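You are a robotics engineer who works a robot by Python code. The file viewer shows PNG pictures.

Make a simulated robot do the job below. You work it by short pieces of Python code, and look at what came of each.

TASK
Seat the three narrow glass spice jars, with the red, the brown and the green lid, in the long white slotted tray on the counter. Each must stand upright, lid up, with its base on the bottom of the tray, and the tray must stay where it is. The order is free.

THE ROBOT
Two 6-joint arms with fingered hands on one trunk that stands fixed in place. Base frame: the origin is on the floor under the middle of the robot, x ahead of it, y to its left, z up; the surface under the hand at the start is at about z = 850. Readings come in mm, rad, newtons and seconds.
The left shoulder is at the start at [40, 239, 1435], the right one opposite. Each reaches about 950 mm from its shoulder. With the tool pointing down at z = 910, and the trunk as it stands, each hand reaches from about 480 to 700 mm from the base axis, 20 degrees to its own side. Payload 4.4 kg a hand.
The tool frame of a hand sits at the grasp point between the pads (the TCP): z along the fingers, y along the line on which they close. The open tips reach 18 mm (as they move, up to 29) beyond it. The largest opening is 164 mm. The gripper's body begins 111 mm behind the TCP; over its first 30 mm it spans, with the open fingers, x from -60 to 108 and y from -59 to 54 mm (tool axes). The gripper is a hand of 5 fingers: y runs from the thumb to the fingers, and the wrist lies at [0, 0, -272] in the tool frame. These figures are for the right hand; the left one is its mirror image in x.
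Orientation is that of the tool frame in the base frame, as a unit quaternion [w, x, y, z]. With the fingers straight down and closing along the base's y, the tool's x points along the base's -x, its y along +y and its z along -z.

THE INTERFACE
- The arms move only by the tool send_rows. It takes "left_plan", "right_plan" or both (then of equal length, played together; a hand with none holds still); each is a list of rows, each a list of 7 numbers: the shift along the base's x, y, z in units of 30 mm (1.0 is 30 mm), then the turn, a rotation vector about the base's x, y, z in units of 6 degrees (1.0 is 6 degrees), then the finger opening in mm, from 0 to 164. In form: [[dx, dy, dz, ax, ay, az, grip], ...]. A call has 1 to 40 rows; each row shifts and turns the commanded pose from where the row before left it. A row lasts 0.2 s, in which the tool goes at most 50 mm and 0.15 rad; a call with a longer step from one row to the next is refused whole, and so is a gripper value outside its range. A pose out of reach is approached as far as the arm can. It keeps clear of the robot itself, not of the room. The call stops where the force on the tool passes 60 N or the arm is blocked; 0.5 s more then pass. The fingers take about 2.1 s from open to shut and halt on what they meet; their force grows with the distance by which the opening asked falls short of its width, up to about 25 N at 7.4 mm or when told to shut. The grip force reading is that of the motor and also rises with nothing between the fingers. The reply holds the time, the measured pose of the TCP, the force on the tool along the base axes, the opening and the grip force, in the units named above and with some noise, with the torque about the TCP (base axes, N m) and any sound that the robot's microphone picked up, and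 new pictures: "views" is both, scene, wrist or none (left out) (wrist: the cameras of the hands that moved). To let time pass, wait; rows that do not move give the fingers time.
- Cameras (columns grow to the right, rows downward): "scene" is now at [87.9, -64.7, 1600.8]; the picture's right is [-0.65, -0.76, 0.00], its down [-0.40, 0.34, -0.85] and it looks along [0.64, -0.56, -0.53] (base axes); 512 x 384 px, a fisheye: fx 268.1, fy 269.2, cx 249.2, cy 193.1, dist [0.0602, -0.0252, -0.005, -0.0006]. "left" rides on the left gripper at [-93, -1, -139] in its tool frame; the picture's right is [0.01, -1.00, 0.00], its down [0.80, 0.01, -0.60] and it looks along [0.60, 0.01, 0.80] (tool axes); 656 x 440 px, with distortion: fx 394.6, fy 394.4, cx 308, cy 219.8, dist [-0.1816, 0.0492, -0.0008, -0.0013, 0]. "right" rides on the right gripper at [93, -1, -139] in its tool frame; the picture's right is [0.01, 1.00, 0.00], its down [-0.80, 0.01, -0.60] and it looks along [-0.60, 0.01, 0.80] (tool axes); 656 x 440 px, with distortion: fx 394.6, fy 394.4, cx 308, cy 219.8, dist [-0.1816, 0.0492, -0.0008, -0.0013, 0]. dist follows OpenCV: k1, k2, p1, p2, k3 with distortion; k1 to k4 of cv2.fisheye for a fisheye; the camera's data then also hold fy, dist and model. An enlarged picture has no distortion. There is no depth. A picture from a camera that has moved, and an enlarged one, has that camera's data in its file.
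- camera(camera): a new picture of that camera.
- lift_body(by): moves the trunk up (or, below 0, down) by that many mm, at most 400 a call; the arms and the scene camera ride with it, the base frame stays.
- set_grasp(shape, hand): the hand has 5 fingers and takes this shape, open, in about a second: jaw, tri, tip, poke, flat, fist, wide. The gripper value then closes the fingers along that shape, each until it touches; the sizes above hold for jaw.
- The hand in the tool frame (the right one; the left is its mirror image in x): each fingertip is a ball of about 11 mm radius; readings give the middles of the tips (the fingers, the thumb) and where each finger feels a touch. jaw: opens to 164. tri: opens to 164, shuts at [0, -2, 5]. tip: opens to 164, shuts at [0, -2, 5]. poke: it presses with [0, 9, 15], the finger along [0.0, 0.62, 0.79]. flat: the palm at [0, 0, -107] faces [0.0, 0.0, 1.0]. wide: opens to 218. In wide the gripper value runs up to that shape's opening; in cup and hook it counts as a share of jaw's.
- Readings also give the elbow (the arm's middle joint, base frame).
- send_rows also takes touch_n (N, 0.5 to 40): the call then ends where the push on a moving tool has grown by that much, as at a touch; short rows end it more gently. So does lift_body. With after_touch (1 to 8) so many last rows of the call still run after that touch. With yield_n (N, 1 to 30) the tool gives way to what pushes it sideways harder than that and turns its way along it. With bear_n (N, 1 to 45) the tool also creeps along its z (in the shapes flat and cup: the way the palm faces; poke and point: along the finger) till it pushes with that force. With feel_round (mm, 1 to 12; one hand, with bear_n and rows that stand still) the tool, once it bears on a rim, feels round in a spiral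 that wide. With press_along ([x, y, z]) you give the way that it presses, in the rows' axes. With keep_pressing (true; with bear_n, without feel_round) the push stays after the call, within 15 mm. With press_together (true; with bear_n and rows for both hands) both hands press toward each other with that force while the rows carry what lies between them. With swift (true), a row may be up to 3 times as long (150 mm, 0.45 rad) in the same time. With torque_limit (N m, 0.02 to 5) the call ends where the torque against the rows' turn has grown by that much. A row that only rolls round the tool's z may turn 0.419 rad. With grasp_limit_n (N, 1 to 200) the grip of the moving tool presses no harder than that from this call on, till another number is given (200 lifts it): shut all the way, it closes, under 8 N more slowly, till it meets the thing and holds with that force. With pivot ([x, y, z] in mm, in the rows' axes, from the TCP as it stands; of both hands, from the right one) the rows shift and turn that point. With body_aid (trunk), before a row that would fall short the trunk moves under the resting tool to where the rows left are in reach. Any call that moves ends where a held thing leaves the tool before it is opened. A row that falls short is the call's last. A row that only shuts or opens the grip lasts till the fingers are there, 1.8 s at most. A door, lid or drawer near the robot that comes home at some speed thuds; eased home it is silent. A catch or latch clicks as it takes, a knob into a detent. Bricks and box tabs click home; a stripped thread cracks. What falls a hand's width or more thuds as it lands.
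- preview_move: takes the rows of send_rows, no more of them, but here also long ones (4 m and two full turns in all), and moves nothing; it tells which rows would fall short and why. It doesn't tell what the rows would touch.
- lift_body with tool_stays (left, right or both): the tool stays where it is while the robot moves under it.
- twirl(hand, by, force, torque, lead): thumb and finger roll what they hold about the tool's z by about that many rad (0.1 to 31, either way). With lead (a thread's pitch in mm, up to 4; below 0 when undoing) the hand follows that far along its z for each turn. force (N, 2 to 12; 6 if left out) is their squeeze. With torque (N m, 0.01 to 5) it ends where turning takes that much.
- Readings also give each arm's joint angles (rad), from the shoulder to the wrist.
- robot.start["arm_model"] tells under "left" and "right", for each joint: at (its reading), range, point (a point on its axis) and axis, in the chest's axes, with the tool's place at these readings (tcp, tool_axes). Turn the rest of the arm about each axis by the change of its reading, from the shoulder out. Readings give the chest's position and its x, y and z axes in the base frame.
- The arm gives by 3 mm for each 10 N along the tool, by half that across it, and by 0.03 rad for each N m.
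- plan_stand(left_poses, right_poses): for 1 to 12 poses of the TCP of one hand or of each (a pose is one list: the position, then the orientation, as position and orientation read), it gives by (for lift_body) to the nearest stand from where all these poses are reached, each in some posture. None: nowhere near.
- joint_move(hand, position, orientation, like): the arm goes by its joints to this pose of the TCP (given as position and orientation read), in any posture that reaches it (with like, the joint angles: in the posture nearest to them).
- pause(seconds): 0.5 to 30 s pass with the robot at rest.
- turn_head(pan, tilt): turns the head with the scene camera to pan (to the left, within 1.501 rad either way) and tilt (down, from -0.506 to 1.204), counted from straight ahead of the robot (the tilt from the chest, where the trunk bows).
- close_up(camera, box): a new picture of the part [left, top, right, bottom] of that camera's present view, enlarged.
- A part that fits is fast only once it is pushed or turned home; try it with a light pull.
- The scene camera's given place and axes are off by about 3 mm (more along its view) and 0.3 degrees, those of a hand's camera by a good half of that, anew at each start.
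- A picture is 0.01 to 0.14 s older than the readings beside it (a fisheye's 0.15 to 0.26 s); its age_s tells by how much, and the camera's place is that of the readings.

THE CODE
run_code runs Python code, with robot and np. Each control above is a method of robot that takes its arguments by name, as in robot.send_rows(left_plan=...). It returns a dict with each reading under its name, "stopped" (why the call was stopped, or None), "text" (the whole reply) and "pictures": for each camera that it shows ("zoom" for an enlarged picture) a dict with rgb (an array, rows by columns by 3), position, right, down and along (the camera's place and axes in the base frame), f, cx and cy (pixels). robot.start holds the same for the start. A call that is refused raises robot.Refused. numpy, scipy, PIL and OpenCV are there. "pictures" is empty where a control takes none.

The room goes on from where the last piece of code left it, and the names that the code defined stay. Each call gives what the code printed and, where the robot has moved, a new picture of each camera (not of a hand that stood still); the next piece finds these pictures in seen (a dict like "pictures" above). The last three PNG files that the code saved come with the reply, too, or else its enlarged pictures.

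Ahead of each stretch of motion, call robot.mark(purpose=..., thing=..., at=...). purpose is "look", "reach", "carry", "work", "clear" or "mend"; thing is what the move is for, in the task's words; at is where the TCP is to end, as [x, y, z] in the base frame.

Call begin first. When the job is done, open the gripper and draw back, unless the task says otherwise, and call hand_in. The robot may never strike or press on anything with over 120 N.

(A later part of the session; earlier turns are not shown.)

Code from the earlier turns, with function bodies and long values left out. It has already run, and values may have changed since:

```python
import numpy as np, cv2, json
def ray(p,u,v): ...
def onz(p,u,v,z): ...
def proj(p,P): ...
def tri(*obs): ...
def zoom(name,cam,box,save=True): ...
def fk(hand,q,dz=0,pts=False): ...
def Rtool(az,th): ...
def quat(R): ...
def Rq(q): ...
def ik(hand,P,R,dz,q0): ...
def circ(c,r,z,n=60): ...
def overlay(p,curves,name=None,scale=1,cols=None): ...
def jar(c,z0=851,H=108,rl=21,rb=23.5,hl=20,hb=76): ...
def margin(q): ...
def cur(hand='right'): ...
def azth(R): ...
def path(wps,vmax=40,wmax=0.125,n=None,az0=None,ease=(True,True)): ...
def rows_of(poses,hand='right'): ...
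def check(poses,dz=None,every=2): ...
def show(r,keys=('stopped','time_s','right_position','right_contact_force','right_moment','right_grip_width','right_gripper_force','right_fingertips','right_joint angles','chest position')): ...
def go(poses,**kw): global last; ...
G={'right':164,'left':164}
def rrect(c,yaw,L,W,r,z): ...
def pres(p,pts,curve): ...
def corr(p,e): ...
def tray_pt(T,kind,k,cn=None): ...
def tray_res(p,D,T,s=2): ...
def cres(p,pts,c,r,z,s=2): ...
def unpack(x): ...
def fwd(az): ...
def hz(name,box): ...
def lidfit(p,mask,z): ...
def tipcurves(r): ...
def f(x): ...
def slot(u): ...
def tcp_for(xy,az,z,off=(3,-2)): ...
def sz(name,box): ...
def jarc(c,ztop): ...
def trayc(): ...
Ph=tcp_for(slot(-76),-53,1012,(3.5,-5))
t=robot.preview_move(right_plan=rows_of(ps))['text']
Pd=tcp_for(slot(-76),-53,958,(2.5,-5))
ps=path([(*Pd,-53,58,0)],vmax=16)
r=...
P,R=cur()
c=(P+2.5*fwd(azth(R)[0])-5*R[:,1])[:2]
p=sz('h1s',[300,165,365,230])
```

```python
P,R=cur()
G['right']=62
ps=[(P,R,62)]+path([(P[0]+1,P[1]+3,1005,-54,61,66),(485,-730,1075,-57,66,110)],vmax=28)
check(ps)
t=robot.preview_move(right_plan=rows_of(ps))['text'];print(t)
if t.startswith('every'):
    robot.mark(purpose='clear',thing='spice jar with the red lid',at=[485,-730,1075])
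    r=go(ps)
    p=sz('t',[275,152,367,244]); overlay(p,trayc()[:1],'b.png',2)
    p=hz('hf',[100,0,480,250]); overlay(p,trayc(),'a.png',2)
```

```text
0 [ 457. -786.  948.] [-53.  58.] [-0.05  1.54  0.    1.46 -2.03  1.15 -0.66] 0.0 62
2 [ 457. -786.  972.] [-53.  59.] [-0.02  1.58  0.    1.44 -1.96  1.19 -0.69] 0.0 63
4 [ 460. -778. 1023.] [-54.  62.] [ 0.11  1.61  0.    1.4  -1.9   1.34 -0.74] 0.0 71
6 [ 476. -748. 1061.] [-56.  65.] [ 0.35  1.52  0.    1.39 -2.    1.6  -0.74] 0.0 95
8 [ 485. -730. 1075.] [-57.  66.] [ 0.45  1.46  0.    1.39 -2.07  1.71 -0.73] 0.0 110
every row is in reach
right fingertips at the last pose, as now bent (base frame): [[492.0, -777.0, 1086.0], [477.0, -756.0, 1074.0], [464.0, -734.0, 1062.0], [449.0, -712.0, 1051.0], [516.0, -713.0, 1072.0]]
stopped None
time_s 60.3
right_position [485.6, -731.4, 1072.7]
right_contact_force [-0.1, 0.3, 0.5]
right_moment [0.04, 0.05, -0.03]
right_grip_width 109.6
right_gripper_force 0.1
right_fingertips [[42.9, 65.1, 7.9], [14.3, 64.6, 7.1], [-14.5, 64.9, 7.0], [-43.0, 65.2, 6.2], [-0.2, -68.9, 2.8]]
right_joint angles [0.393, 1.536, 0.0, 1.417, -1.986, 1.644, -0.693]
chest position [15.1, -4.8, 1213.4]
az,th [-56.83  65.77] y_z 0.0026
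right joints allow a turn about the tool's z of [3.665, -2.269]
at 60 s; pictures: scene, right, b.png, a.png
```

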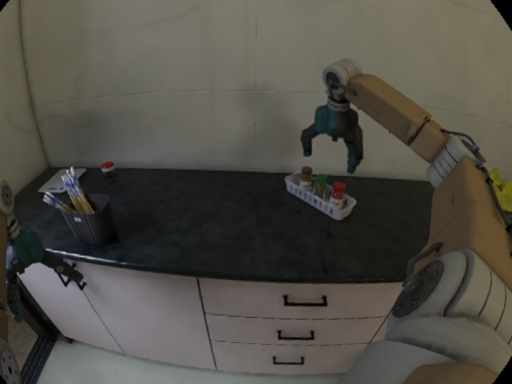

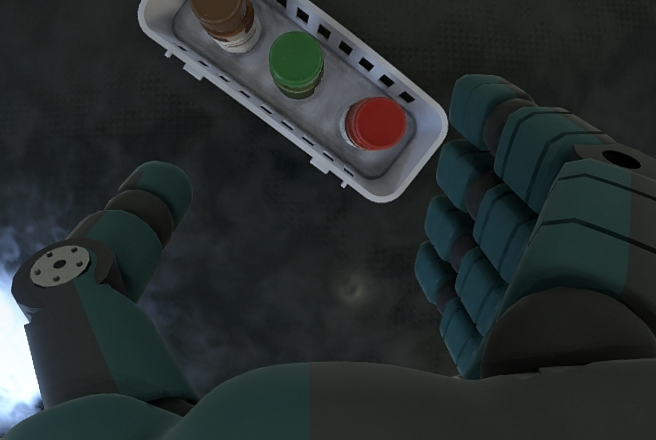

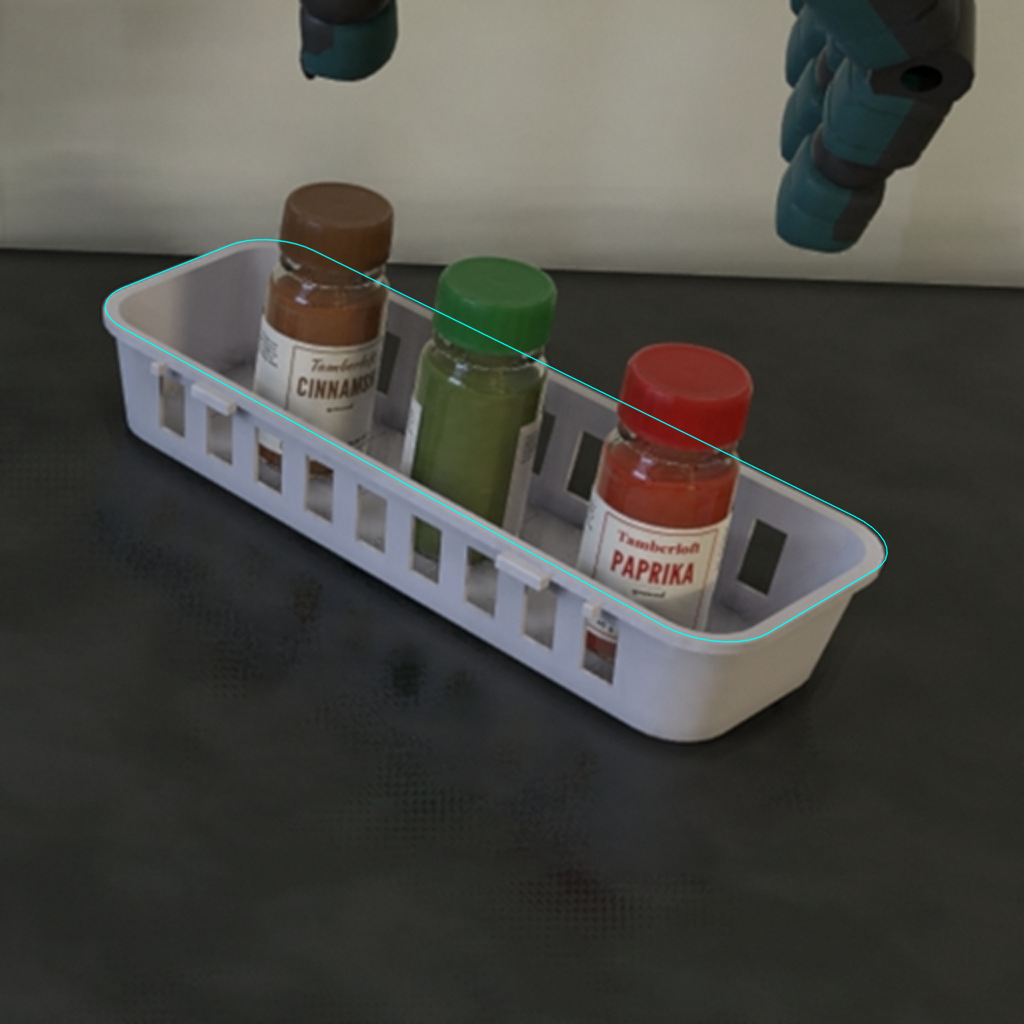

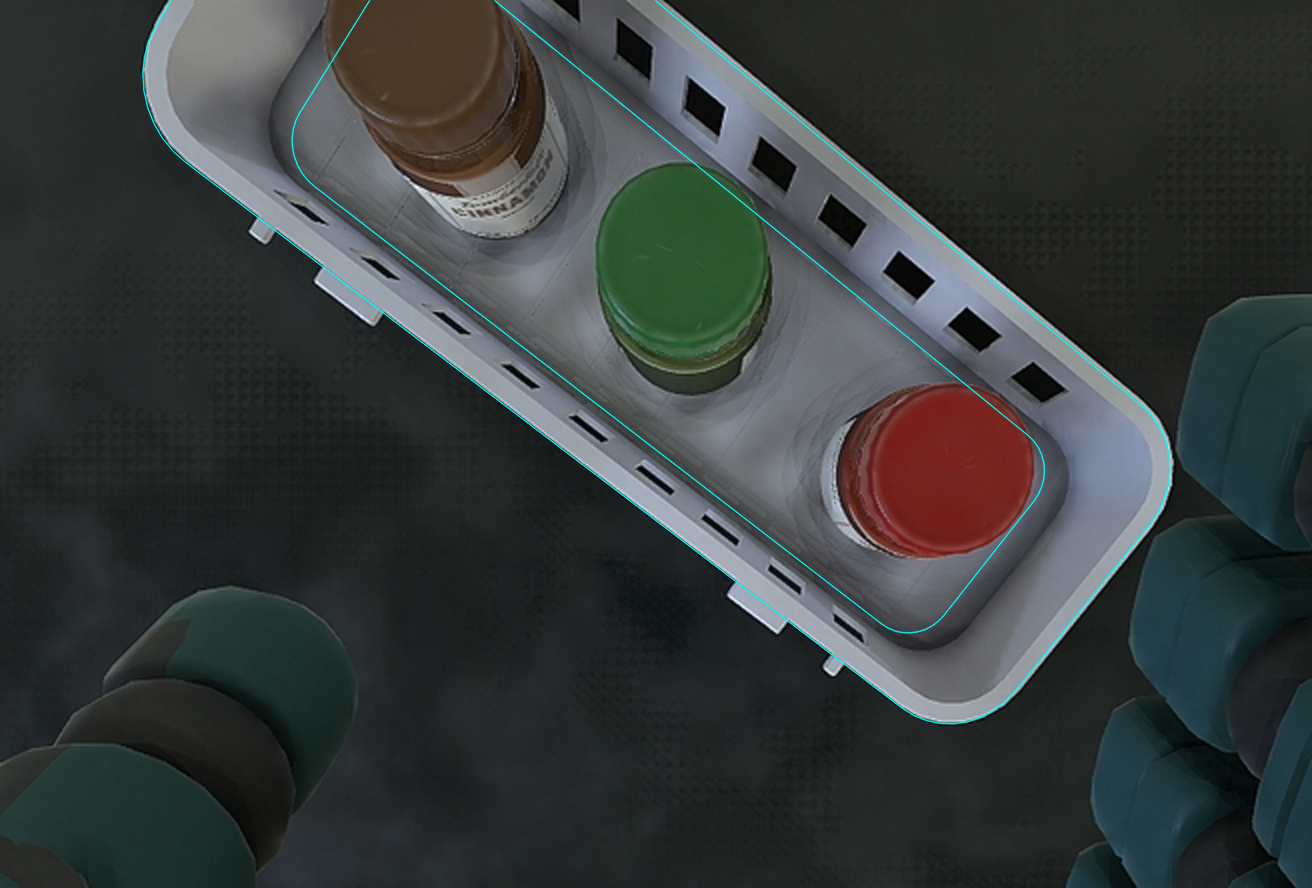

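Request:
hand_in()

```text
Handed in.
```

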